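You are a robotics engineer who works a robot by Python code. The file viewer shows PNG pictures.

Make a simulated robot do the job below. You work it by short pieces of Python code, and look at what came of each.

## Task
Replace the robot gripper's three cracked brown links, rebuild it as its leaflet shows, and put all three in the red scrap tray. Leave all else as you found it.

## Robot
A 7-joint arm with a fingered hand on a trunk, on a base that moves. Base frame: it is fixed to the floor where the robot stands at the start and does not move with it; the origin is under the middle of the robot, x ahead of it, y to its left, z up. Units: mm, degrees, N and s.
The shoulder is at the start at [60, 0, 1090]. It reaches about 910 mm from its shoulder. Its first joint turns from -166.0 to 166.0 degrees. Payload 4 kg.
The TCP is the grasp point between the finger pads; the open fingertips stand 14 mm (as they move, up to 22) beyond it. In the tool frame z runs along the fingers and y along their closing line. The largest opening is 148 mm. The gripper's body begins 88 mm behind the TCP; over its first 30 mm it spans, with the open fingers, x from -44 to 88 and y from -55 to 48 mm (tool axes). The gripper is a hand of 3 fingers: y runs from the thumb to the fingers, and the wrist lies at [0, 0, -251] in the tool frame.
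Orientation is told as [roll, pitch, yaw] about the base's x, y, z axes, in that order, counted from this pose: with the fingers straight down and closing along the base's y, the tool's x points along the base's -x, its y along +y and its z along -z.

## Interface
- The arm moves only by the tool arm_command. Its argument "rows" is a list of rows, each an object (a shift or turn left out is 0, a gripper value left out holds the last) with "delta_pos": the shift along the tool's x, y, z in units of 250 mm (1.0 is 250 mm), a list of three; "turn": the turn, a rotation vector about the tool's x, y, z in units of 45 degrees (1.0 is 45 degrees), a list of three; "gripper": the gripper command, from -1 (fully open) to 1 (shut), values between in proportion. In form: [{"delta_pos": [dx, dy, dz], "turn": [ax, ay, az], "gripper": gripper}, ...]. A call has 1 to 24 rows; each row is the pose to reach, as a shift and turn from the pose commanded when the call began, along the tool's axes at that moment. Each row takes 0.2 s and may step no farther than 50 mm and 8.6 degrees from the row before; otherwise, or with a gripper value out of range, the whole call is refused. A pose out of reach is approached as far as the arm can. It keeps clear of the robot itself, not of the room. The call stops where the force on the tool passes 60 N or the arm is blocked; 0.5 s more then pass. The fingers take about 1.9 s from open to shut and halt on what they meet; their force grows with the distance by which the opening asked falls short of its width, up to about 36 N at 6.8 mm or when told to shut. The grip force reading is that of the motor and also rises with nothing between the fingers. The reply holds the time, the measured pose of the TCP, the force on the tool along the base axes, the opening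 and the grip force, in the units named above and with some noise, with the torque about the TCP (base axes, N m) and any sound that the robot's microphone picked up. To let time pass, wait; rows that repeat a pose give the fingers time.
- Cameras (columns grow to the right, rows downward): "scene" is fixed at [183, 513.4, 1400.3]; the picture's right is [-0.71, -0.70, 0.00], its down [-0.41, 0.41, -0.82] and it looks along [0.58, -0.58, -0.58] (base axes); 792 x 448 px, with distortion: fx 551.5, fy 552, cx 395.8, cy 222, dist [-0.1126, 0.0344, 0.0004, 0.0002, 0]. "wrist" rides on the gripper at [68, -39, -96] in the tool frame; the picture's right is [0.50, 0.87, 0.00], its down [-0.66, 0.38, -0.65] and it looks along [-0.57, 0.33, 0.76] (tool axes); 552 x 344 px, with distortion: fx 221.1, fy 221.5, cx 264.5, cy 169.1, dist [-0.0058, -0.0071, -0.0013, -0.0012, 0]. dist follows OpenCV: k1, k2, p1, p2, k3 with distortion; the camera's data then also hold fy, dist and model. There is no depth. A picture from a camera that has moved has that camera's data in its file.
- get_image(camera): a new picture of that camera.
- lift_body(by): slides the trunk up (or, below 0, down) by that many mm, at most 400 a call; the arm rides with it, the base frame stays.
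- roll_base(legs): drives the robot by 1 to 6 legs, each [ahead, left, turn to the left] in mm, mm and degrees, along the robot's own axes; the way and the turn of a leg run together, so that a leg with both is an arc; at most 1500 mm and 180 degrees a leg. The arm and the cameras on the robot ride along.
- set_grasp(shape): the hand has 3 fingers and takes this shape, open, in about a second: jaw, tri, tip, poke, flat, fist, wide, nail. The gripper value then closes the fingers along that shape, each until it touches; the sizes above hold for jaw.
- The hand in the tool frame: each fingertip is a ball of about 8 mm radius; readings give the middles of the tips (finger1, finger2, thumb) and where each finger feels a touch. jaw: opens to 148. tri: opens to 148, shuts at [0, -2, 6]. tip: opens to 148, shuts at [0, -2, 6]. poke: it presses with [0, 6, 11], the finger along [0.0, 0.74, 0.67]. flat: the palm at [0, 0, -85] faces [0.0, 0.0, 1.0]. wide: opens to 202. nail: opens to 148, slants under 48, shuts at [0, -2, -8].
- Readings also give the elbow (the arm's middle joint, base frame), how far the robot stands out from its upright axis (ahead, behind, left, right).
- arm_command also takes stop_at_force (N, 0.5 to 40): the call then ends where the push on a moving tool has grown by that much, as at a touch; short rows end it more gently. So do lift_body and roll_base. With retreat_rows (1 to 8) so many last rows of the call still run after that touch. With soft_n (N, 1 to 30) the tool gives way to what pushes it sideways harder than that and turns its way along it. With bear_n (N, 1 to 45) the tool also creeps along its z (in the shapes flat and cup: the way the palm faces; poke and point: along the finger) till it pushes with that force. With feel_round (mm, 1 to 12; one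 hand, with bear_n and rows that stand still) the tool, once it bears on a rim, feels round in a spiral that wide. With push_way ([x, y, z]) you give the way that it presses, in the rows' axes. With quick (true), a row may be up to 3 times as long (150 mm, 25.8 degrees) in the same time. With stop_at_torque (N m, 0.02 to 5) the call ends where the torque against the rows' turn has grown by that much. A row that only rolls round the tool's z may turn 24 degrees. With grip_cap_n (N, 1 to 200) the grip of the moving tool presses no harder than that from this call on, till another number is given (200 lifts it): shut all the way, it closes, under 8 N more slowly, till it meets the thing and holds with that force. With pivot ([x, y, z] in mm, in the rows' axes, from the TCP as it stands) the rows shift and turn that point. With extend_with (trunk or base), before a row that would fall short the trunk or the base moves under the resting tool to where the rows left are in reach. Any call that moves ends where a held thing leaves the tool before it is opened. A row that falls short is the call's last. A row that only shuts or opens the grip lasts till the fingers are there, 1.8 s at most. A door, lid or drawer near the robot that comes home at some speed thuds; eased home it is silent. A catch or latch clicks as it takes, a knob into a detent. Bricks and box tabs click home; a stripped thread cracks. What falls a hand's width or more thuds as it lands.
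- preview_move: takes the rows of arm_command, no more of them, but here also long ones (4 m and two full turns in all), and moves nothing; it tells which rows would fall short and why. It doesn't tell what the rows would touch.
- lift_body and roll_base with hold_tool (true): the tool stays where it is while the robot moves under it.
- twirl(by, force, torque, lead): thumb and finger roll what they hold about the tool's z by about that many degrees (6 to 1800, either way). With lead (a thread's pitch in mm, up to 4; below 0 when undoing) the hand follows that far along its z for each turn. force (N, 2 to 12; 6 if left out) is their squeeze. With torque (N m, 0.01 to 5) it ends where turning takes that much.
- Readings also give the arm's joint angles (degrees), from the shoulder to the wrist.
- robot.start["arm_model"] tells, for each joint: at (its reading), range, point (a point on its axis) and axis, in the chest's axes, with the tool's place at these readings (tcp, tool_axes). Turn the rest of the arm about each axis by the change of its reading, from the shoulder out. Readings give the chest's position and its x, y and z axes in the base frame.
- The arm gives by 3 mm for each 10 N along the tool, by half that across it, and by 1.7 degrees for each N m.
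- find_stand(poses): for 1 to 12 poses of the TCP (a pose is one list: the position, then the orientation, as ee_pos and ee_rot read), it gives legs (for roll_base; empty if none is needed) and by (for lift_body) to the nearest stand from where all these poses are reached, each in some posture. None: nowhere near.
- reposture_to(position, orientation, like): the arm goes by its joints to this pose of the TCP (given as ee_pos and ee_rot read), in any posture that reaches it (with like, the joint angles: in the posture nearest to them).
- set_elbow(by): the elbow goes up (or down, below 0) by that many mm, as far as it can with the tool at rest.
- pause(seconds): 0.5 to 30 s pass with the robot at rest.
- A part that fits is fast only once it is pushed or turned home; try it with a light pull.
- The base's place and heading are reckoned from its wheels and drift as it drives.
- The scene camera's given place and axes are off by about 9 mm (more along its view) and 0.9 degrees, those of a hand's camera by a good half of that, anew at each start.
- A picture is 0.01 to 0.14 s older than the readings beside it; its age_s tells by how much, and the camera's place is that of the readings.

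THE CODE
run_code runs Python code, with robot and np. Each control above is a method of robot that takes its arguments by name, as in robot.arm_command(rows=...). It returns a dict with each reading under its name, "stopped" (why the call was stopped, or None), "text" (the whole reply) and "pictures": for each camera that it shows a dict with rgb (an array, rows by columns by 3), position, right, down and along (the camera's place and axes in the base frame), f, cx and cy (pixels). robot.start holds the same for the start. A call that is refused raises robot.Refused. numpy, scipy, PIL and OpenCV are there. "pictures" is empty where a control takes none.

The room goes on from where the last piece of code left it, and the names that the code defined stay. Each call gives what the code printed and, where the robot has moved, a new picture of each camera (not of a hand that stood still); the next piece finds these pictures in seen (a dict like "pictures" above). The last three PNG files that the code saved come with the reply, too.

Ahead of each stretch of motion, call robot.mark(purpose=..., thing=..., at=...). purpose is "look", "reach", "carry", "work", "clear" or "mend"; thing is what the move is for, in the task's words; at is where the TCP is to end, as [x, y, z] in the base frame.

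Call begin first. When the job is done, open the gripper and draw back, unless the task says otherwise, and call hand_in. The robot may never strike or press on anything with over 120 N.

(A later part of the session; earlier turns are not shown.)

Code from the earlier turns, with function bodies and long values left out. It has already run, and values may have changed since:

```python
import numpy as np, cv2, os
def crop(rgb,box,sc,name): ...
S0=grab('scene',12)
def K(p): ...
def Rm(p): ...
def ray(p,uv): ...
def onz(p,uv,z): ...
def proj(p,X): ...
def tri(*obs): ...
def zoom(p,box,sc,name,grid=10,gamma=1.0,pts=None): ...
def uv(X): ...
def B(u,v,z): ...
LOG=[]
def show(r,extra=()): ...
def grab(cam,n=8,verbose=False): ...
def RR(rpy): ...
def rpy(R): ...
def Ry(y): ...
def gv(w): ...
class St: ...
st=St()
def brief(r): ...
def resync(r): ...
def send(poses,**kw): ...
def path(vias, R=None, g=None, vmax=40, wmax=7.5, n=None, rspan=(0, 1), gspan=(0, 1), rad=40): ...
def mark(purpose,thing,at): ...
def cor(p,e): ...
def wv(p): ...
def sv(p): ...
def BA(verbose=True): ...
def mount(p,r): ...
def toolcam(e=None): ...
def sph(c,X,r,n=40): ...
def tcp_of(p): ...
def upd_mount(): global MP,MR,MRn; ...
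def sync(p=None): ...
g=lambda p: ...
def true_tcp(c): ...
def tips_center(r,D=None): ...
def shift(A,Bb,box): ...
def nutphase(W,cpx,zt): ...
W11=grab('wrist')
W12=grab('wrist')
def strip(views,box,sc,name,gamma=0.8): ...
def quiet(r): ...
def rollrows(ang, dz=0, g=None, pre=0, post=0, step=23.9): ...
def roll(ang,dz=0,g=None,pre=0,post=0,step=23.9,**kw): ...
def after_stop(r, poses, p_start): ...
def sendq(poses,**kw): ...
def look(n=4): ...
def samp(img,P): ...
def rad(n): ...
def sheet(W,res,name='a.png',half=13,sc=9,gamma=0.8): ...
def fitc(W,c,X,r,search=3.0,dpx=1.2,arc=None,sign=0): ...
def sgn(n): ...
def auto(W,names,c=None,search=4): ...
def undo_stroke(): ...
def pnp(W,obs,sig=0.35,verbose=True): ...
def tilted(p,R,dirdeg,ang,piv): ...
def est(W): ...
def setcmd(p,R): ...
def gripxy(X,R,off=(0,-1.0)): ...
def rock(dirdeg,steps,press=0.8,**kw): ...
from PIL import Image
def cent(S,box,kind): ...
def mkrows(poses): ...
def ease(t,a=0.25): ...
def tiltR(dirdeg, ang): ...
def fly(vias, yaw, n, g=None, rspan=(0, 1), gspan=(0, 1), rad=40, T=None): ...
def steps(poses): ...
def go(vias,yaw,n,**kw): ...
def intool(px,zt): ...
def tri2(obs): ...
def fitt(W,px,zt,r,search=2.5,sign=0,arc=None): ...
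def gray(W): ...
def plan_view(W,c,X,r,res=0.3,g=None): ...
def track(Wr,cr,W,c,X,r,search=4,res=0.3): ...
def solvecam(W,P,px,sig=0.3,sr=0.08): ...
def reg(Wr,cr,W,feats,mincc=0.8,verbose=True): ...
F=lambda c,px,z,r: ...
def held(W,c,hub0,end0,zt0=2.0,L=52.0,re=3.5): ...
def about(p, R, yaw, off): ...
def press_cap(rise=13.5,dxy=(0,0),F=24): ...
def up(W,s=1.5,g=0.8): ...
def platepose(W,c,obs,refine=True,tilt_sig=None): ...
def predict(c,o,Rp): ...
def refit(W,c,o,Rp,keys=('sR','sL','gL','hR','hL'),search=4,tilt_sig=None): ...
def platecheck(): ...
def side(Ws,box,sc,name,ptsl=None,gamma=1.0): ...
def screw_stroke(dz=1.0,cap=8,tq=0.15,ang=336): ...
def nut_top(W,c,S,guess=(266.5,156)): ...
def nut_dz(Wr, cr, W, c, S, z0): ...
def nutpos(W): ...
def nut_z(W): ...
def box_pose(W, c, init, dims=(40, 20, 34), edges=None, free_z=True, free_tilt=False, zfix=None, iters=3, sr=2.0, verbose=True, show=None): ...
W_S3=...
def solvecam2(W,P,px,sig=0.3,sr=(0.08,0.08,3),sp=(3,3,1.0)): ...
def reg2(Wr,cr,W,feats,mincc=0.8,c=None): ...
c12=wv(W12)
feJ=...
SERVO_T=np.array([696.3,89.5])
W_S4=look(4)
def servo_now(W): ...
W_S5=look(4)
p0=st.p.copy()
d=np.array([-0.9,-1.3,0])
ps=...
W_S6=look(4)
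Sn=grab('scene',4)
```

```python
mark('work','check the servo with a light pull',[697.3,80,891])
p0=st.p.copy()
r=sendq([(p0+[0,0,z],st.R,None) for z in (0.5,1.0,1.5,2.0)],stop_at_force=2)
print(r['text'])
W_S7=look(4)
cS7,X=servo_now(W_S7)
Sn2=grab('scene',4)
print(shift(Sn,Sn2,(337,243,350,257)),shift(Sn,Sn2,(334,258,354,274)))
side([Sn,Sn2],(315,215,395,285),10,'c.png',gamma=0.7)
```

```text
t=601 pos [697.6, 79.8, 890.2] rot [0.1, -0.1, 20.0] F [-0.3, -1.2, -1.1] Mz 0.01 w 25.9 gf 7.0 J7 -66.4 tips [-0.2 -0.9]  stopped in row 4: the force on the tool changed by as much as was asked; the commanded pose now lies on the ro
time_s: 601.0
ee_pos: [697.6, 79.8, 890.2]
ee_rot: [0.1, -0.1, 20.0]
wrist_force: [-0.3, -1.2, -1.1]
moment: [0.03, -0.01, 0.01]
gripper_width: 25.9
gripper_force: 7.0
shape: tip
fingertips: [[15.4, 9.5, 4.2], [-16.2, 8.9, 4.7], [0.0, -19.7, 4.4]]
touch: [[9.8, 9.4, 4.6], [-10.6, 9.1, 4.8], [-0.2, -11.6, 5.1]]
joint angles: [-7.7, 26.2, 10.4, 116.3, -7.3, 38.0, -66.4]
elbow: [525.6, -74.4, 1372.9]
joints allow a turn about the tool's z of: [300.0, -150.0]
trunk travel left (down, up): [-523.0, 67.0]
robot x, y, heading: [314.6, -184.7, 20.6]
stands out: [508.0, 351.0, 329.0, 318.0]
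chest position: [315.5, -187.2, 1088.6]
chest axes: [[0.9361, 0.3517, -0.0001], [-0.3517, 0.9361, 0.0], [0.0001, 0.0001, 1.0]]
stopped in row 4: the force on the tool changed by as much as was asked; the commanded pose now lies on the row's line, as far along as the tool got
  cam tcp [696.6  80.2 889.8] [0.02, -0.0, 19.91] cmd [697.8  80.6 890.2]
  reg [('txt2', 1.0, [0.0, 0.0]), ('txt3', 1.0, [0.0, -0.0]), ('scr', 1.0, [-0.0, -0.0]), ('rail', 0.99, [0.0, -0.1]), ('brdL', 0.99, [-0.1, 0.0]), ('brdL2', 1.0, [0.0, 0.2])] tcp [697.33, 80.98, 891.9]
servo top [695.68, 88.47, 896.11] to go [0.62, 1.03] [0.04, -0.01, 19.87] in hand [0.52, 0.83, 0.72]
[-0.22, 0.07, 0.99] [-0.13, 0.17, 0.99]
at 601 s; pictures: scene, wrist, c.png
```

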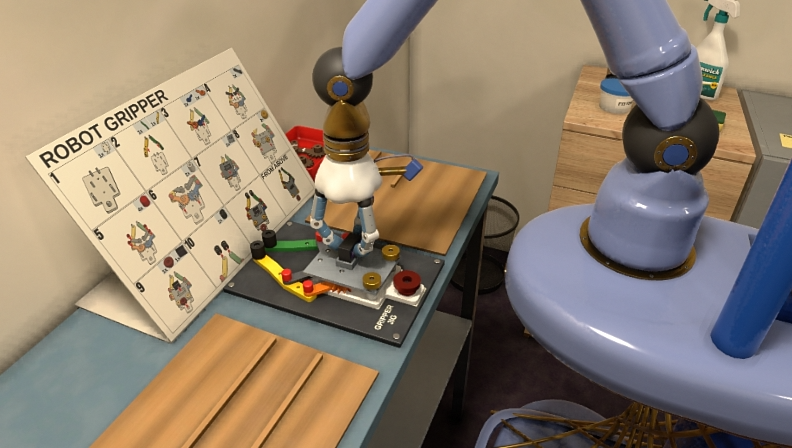

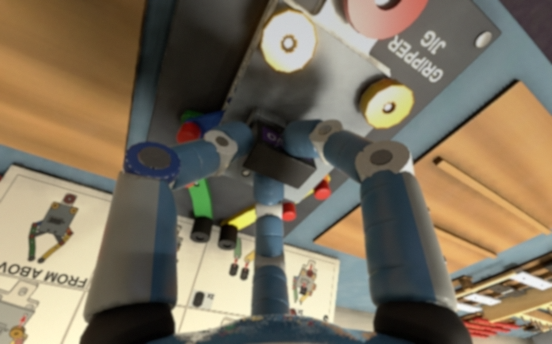

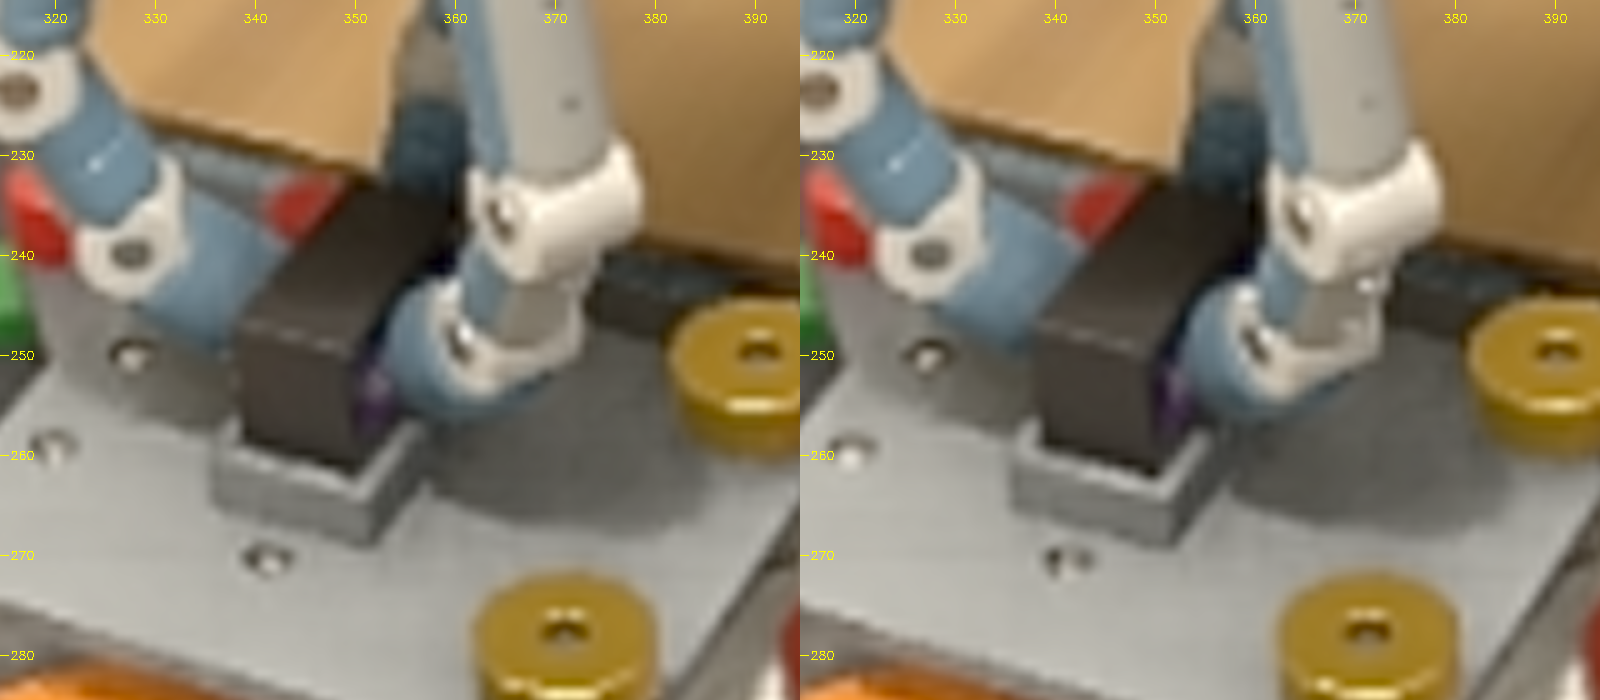

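```python
mark('clear','servo',[650,20,1030])
p0=st.p.copy()
r=sendq([(p0,st.R,gv(36)),(p0,st.R,gv(46))],grip_cap_n=200)
r=go([p0+[0,0,65],[650,20,1030]],19.9,12,g=-1.0,gspan=(0.35,1.0),rad=25)
W_F=look(4)
SF=grab('scene',6)
side([S0,SF],(230,190,450,350),4.2,'a.png',gamma=0.8)
zoom(W_F['rgb'],(0,0,552,344),3,'b.png',gamma=0.75,grid=0)
Image.fromarray(np.concatenate([np.asarray(S0['rgb']).astype(np.uint8),np.asarray(SF['rgb']).astype(np.uint8)],0)).resize((1426,1613),Image.LANCZOS).save('c.png')
```

```text
t=603 pos [697.4, 79.8, 890.4] rot [0.1, -0.1, 19.9] F [0.07, -0.21, -0.03] Mz 0.03 w 45.1 gf 0.1 J7 -66.4 tips [0.5 0.3]  
  steps 18.9 0.0
  t=606 pos [649.9, 18.1, 1031.6] rot [0.1, -0.2, 19.9] F [0.0, 1.0, 0.4] Mz -0.02 w 116.3 gf 0.0 J7 -76.1 tips [-0.7  0.1]  
  cam tcp [ 650.2   20.  1031.8] [0.11, -0.07, 19.88] cmd [ 650.   20. 1030.]
at 606 s; pictures: scene, wrist, a.png, b.png, c.png
```

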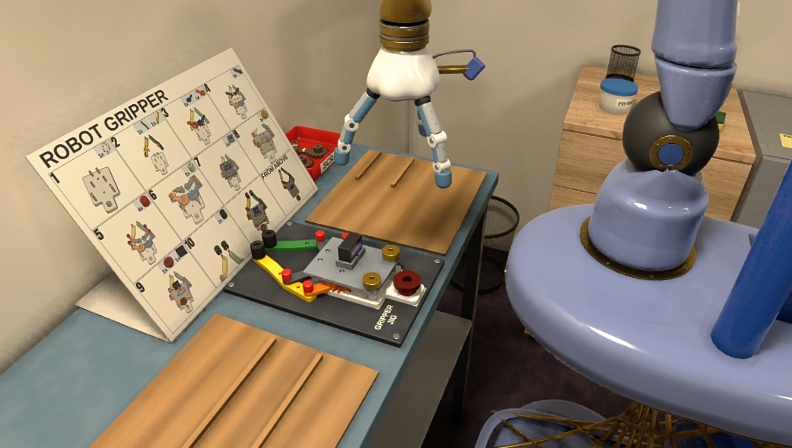

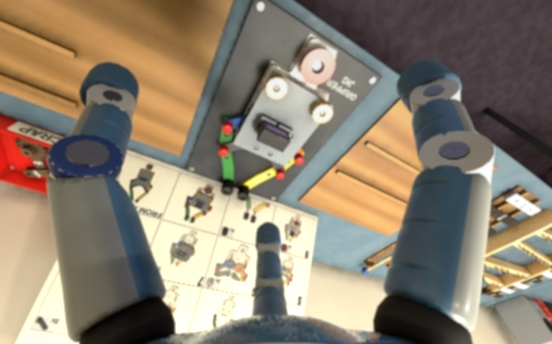

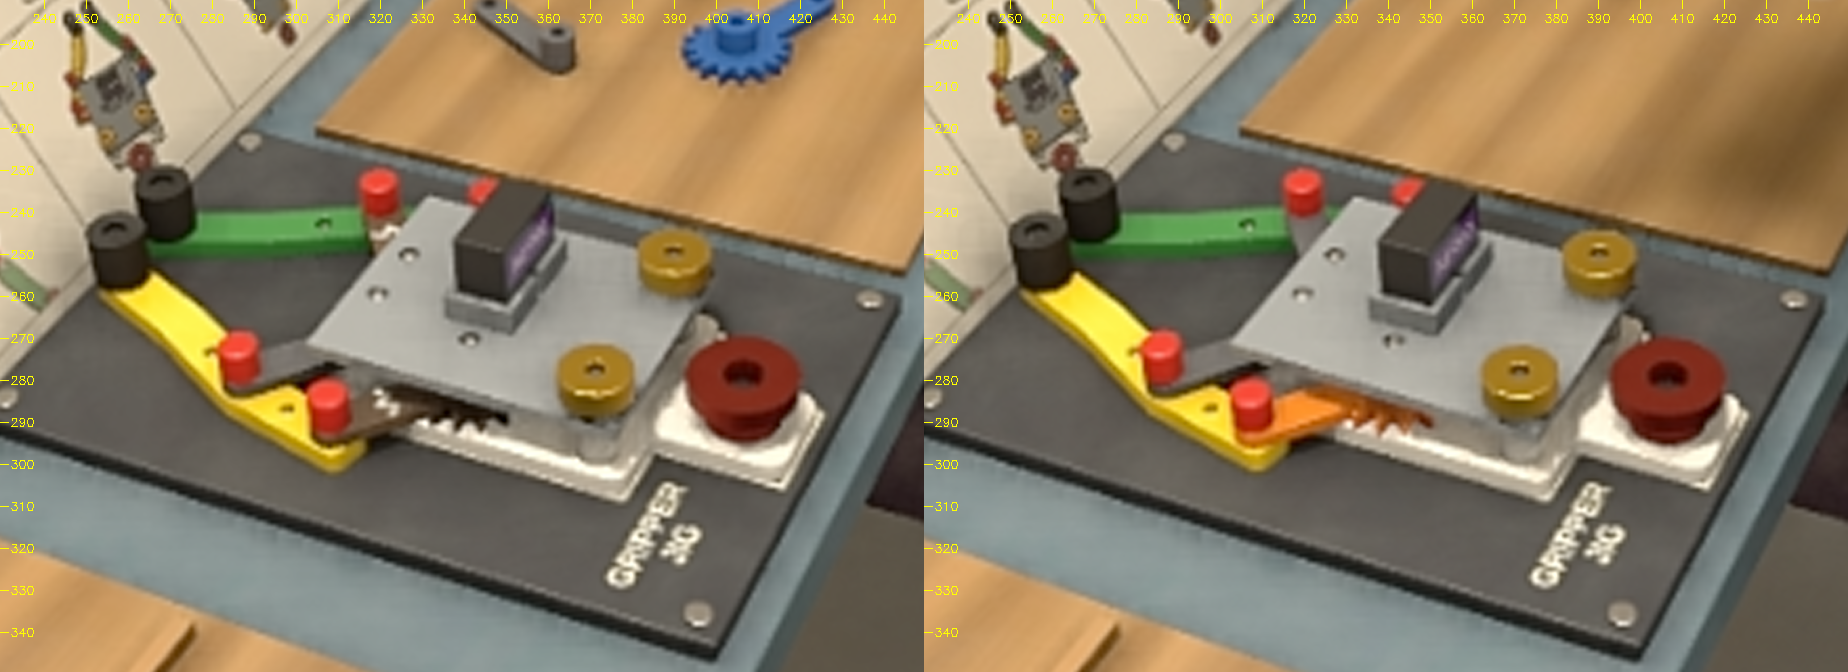

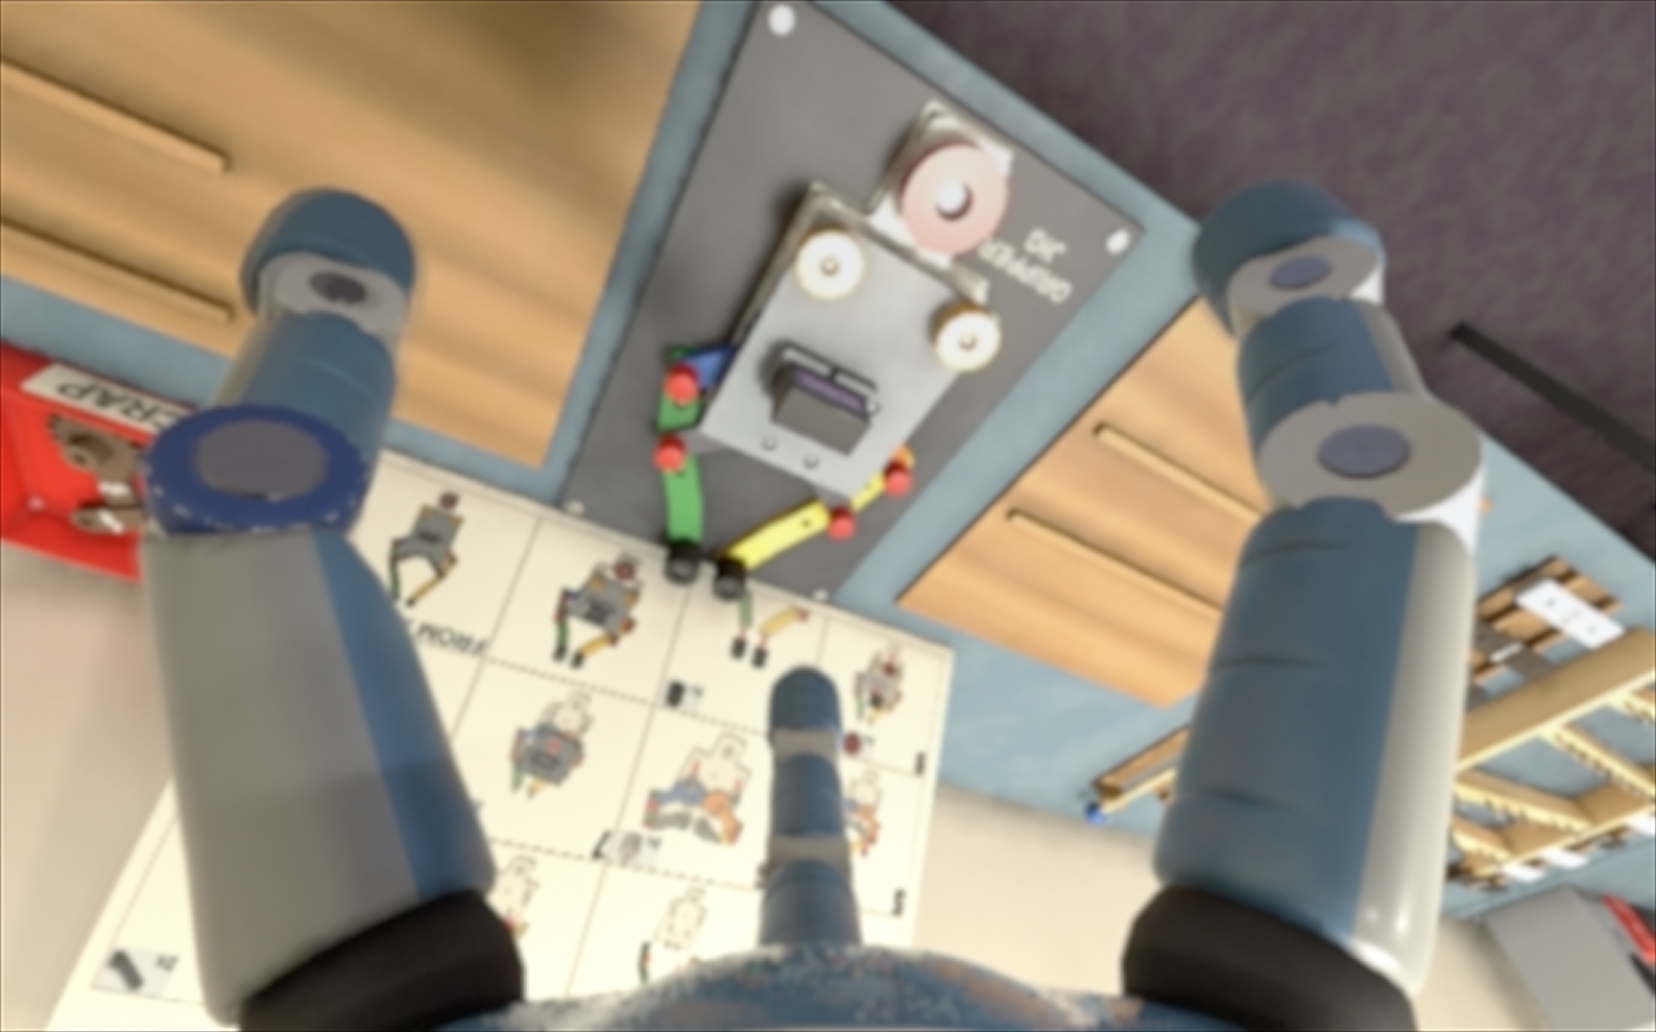

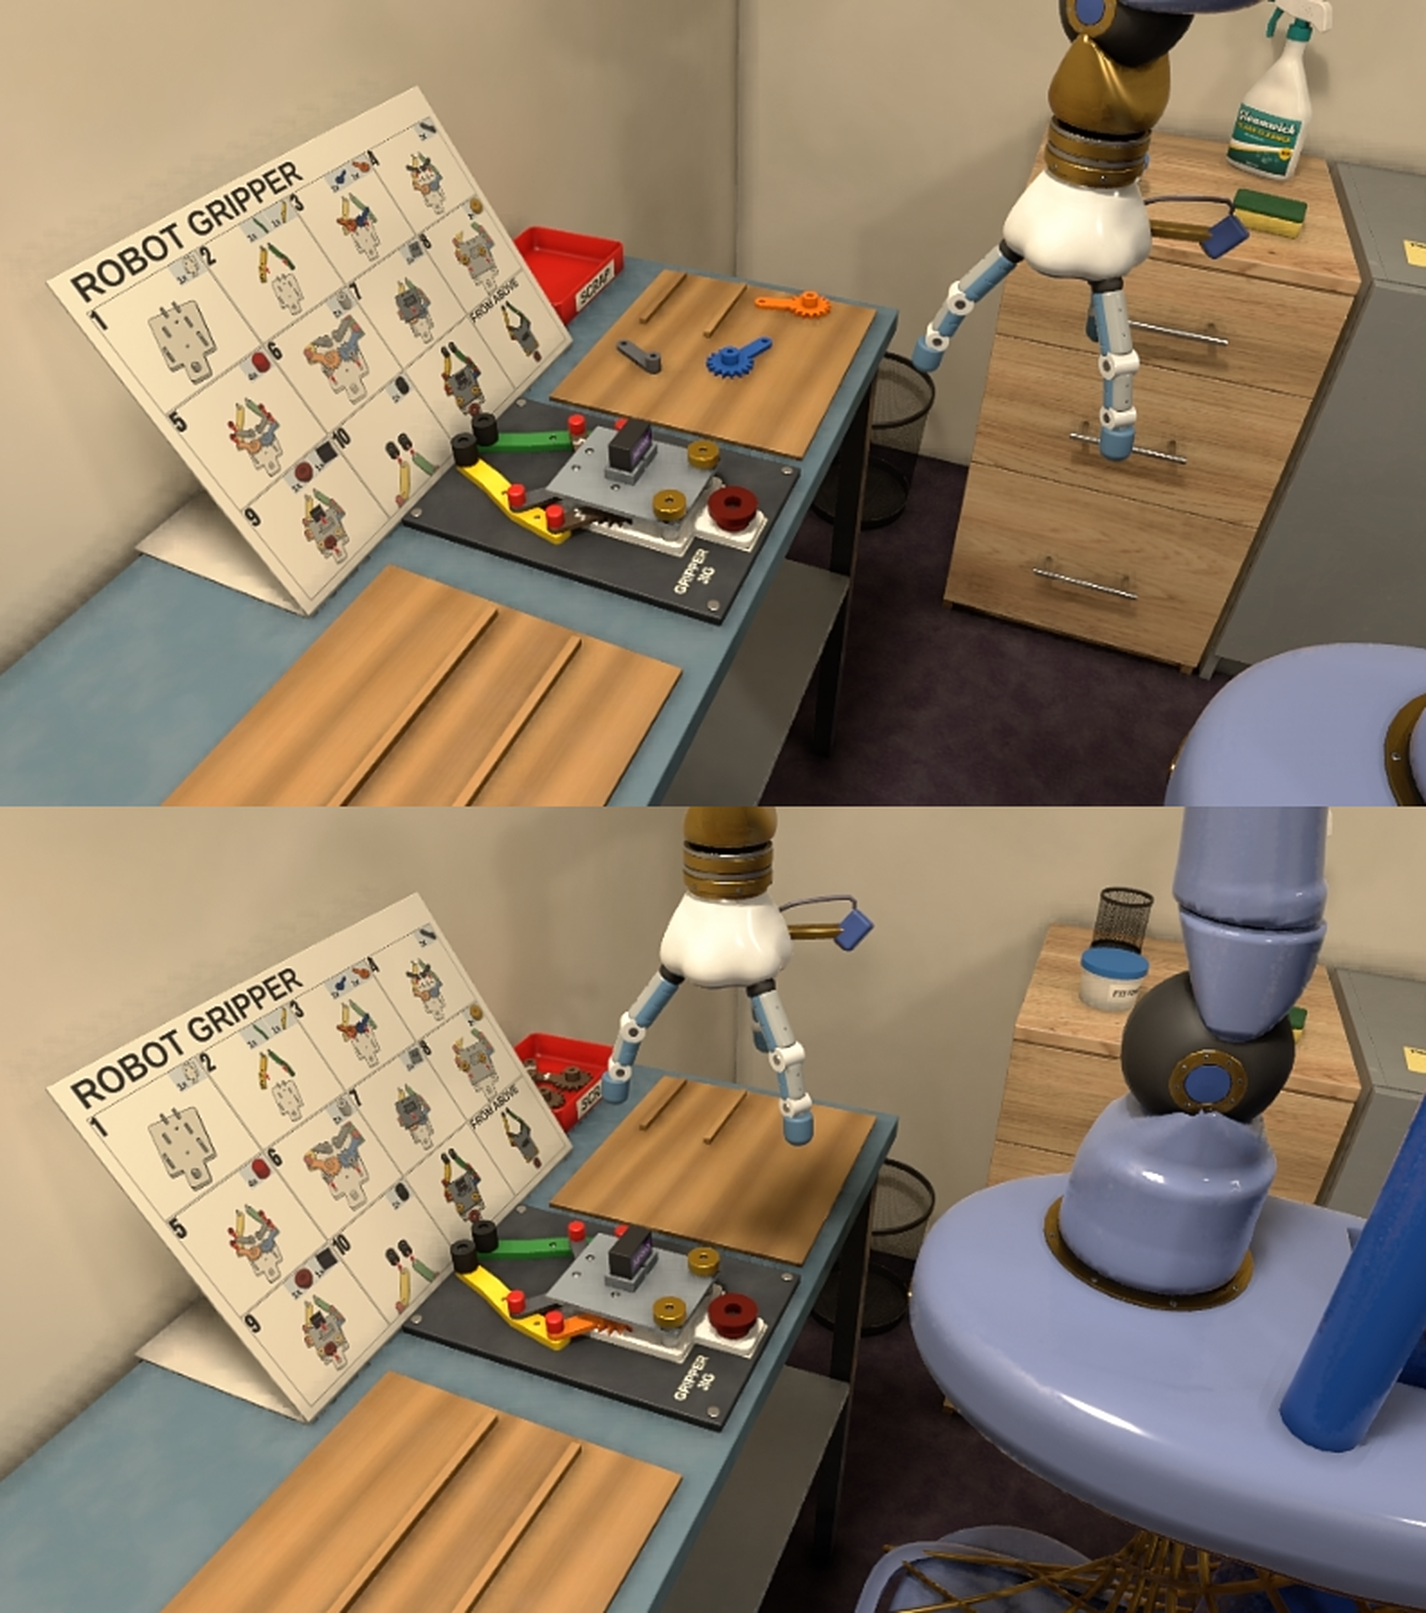

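```python
for k,b in {'servo':(336,232,362,258),'collar':(334,256,358,272),'nutL':(360,270,382,290),'nutR':(380,243,401,261),'knob':(391,268,422,296),'capL1':(302,278,314,290),'capL2':(280,267,293,280),'capR2':(314,228,326,239),'capR1':(340,230,349,239),'padL':(249,238,266,258),'padR':(260,227,277,246),'leaflet':(60,150,200,260),'jig':(372,303,402,342)}.items():
    print(k,shift(S0,SF,b))
print([(r['time_s'],r['heard']) for r in LOG if r.get('heard')])
print('max force',max(np.linalg.norm(r['wrist_force']) for r in LOG))
side([S0,SF],(275,115,355,190),10,'a.png',gamma=0.7)
zoom(W_F['rgb'],(0,105,80,200),9,'b.png',gamma=0.75,grid=0)
zoom(W_F['rgb'],(205,25,355,210),6,'c.png',gamma=0.9,grid=0)
```

```text
servo [0.29, 0.25, 0.99]
collar [0.21, 0.4, 0.99]
nutL [0.19, 0.52, 0.98]
nutR [0.29, 0.55, 0.95]
knob [0.11, 0.38, 0.99]
capL1 [-0.36, -0.08, 0.98]
capL2 [-0.23, 0.0, 1.0]
capR2 [-0.07, 0.05, 1.0]
capR1 [0.32, 0.19, 0.99]
padL [-0.36, 0.12, 1.0]
padR [-0.03, 0.25, 1.0]
leaflet [0.01, -0.01, 1.0]
jig [0.0, 0.01, 1.0]
[(7.9, 'pop'), (246.9, 'pop'), (269.8, 'pop, pop'), (413.8, 'snap'), (434.9, 'snap'), (450.4, 'snap'), (599.5, 'snap')]
max force 13.440610105199838
at 606 s; pictures: a.png, b.png, c.png
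```

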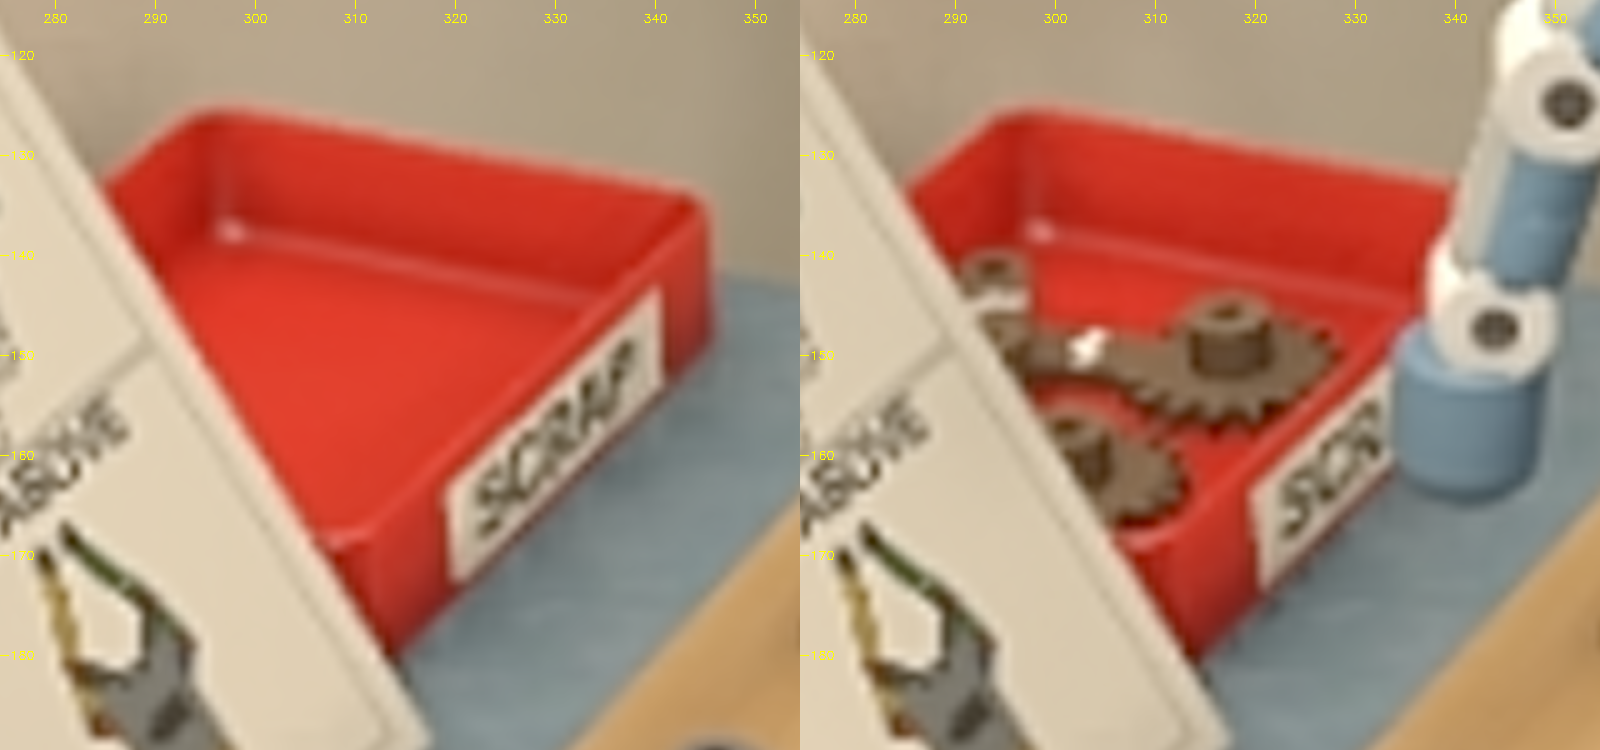

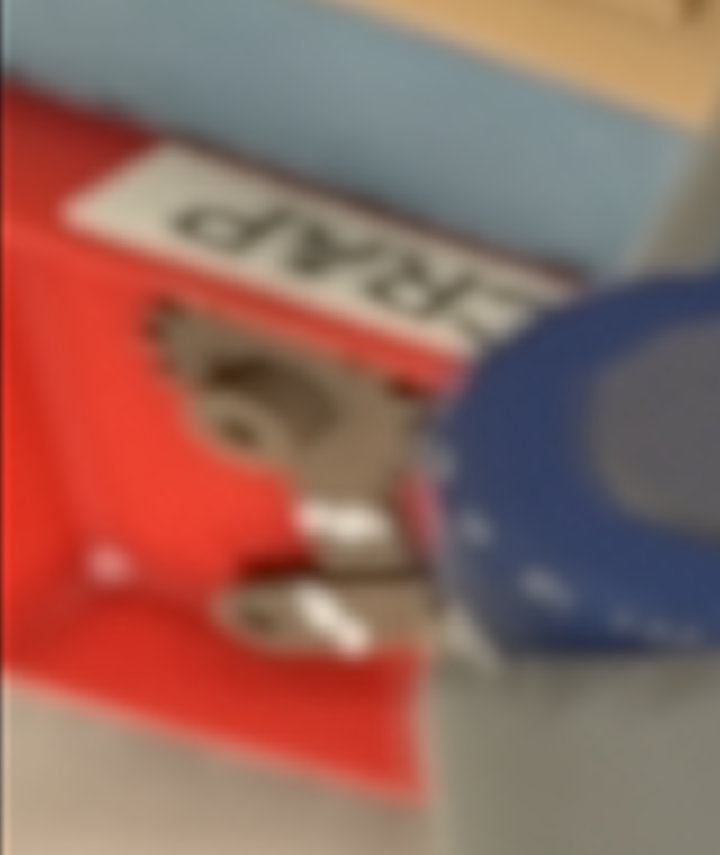

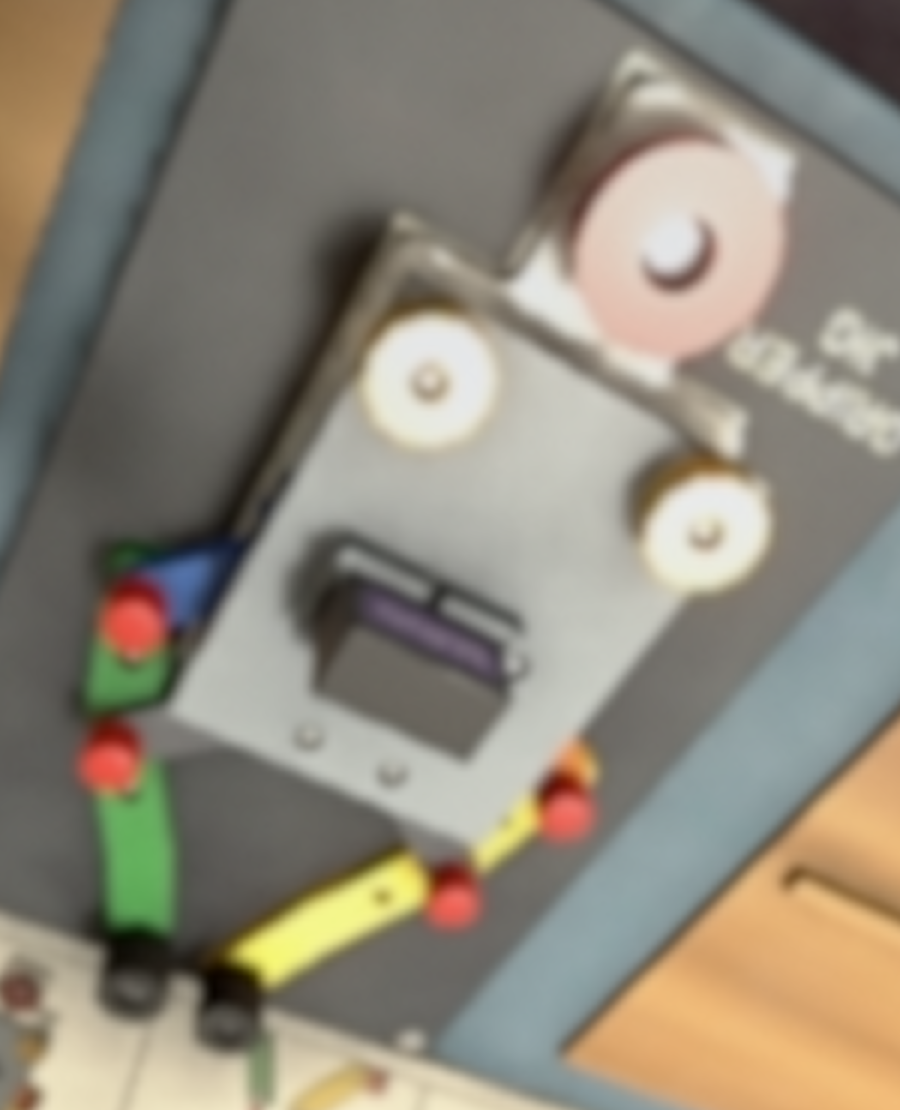

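Request:
hand_in()

```text
Handed in.
```

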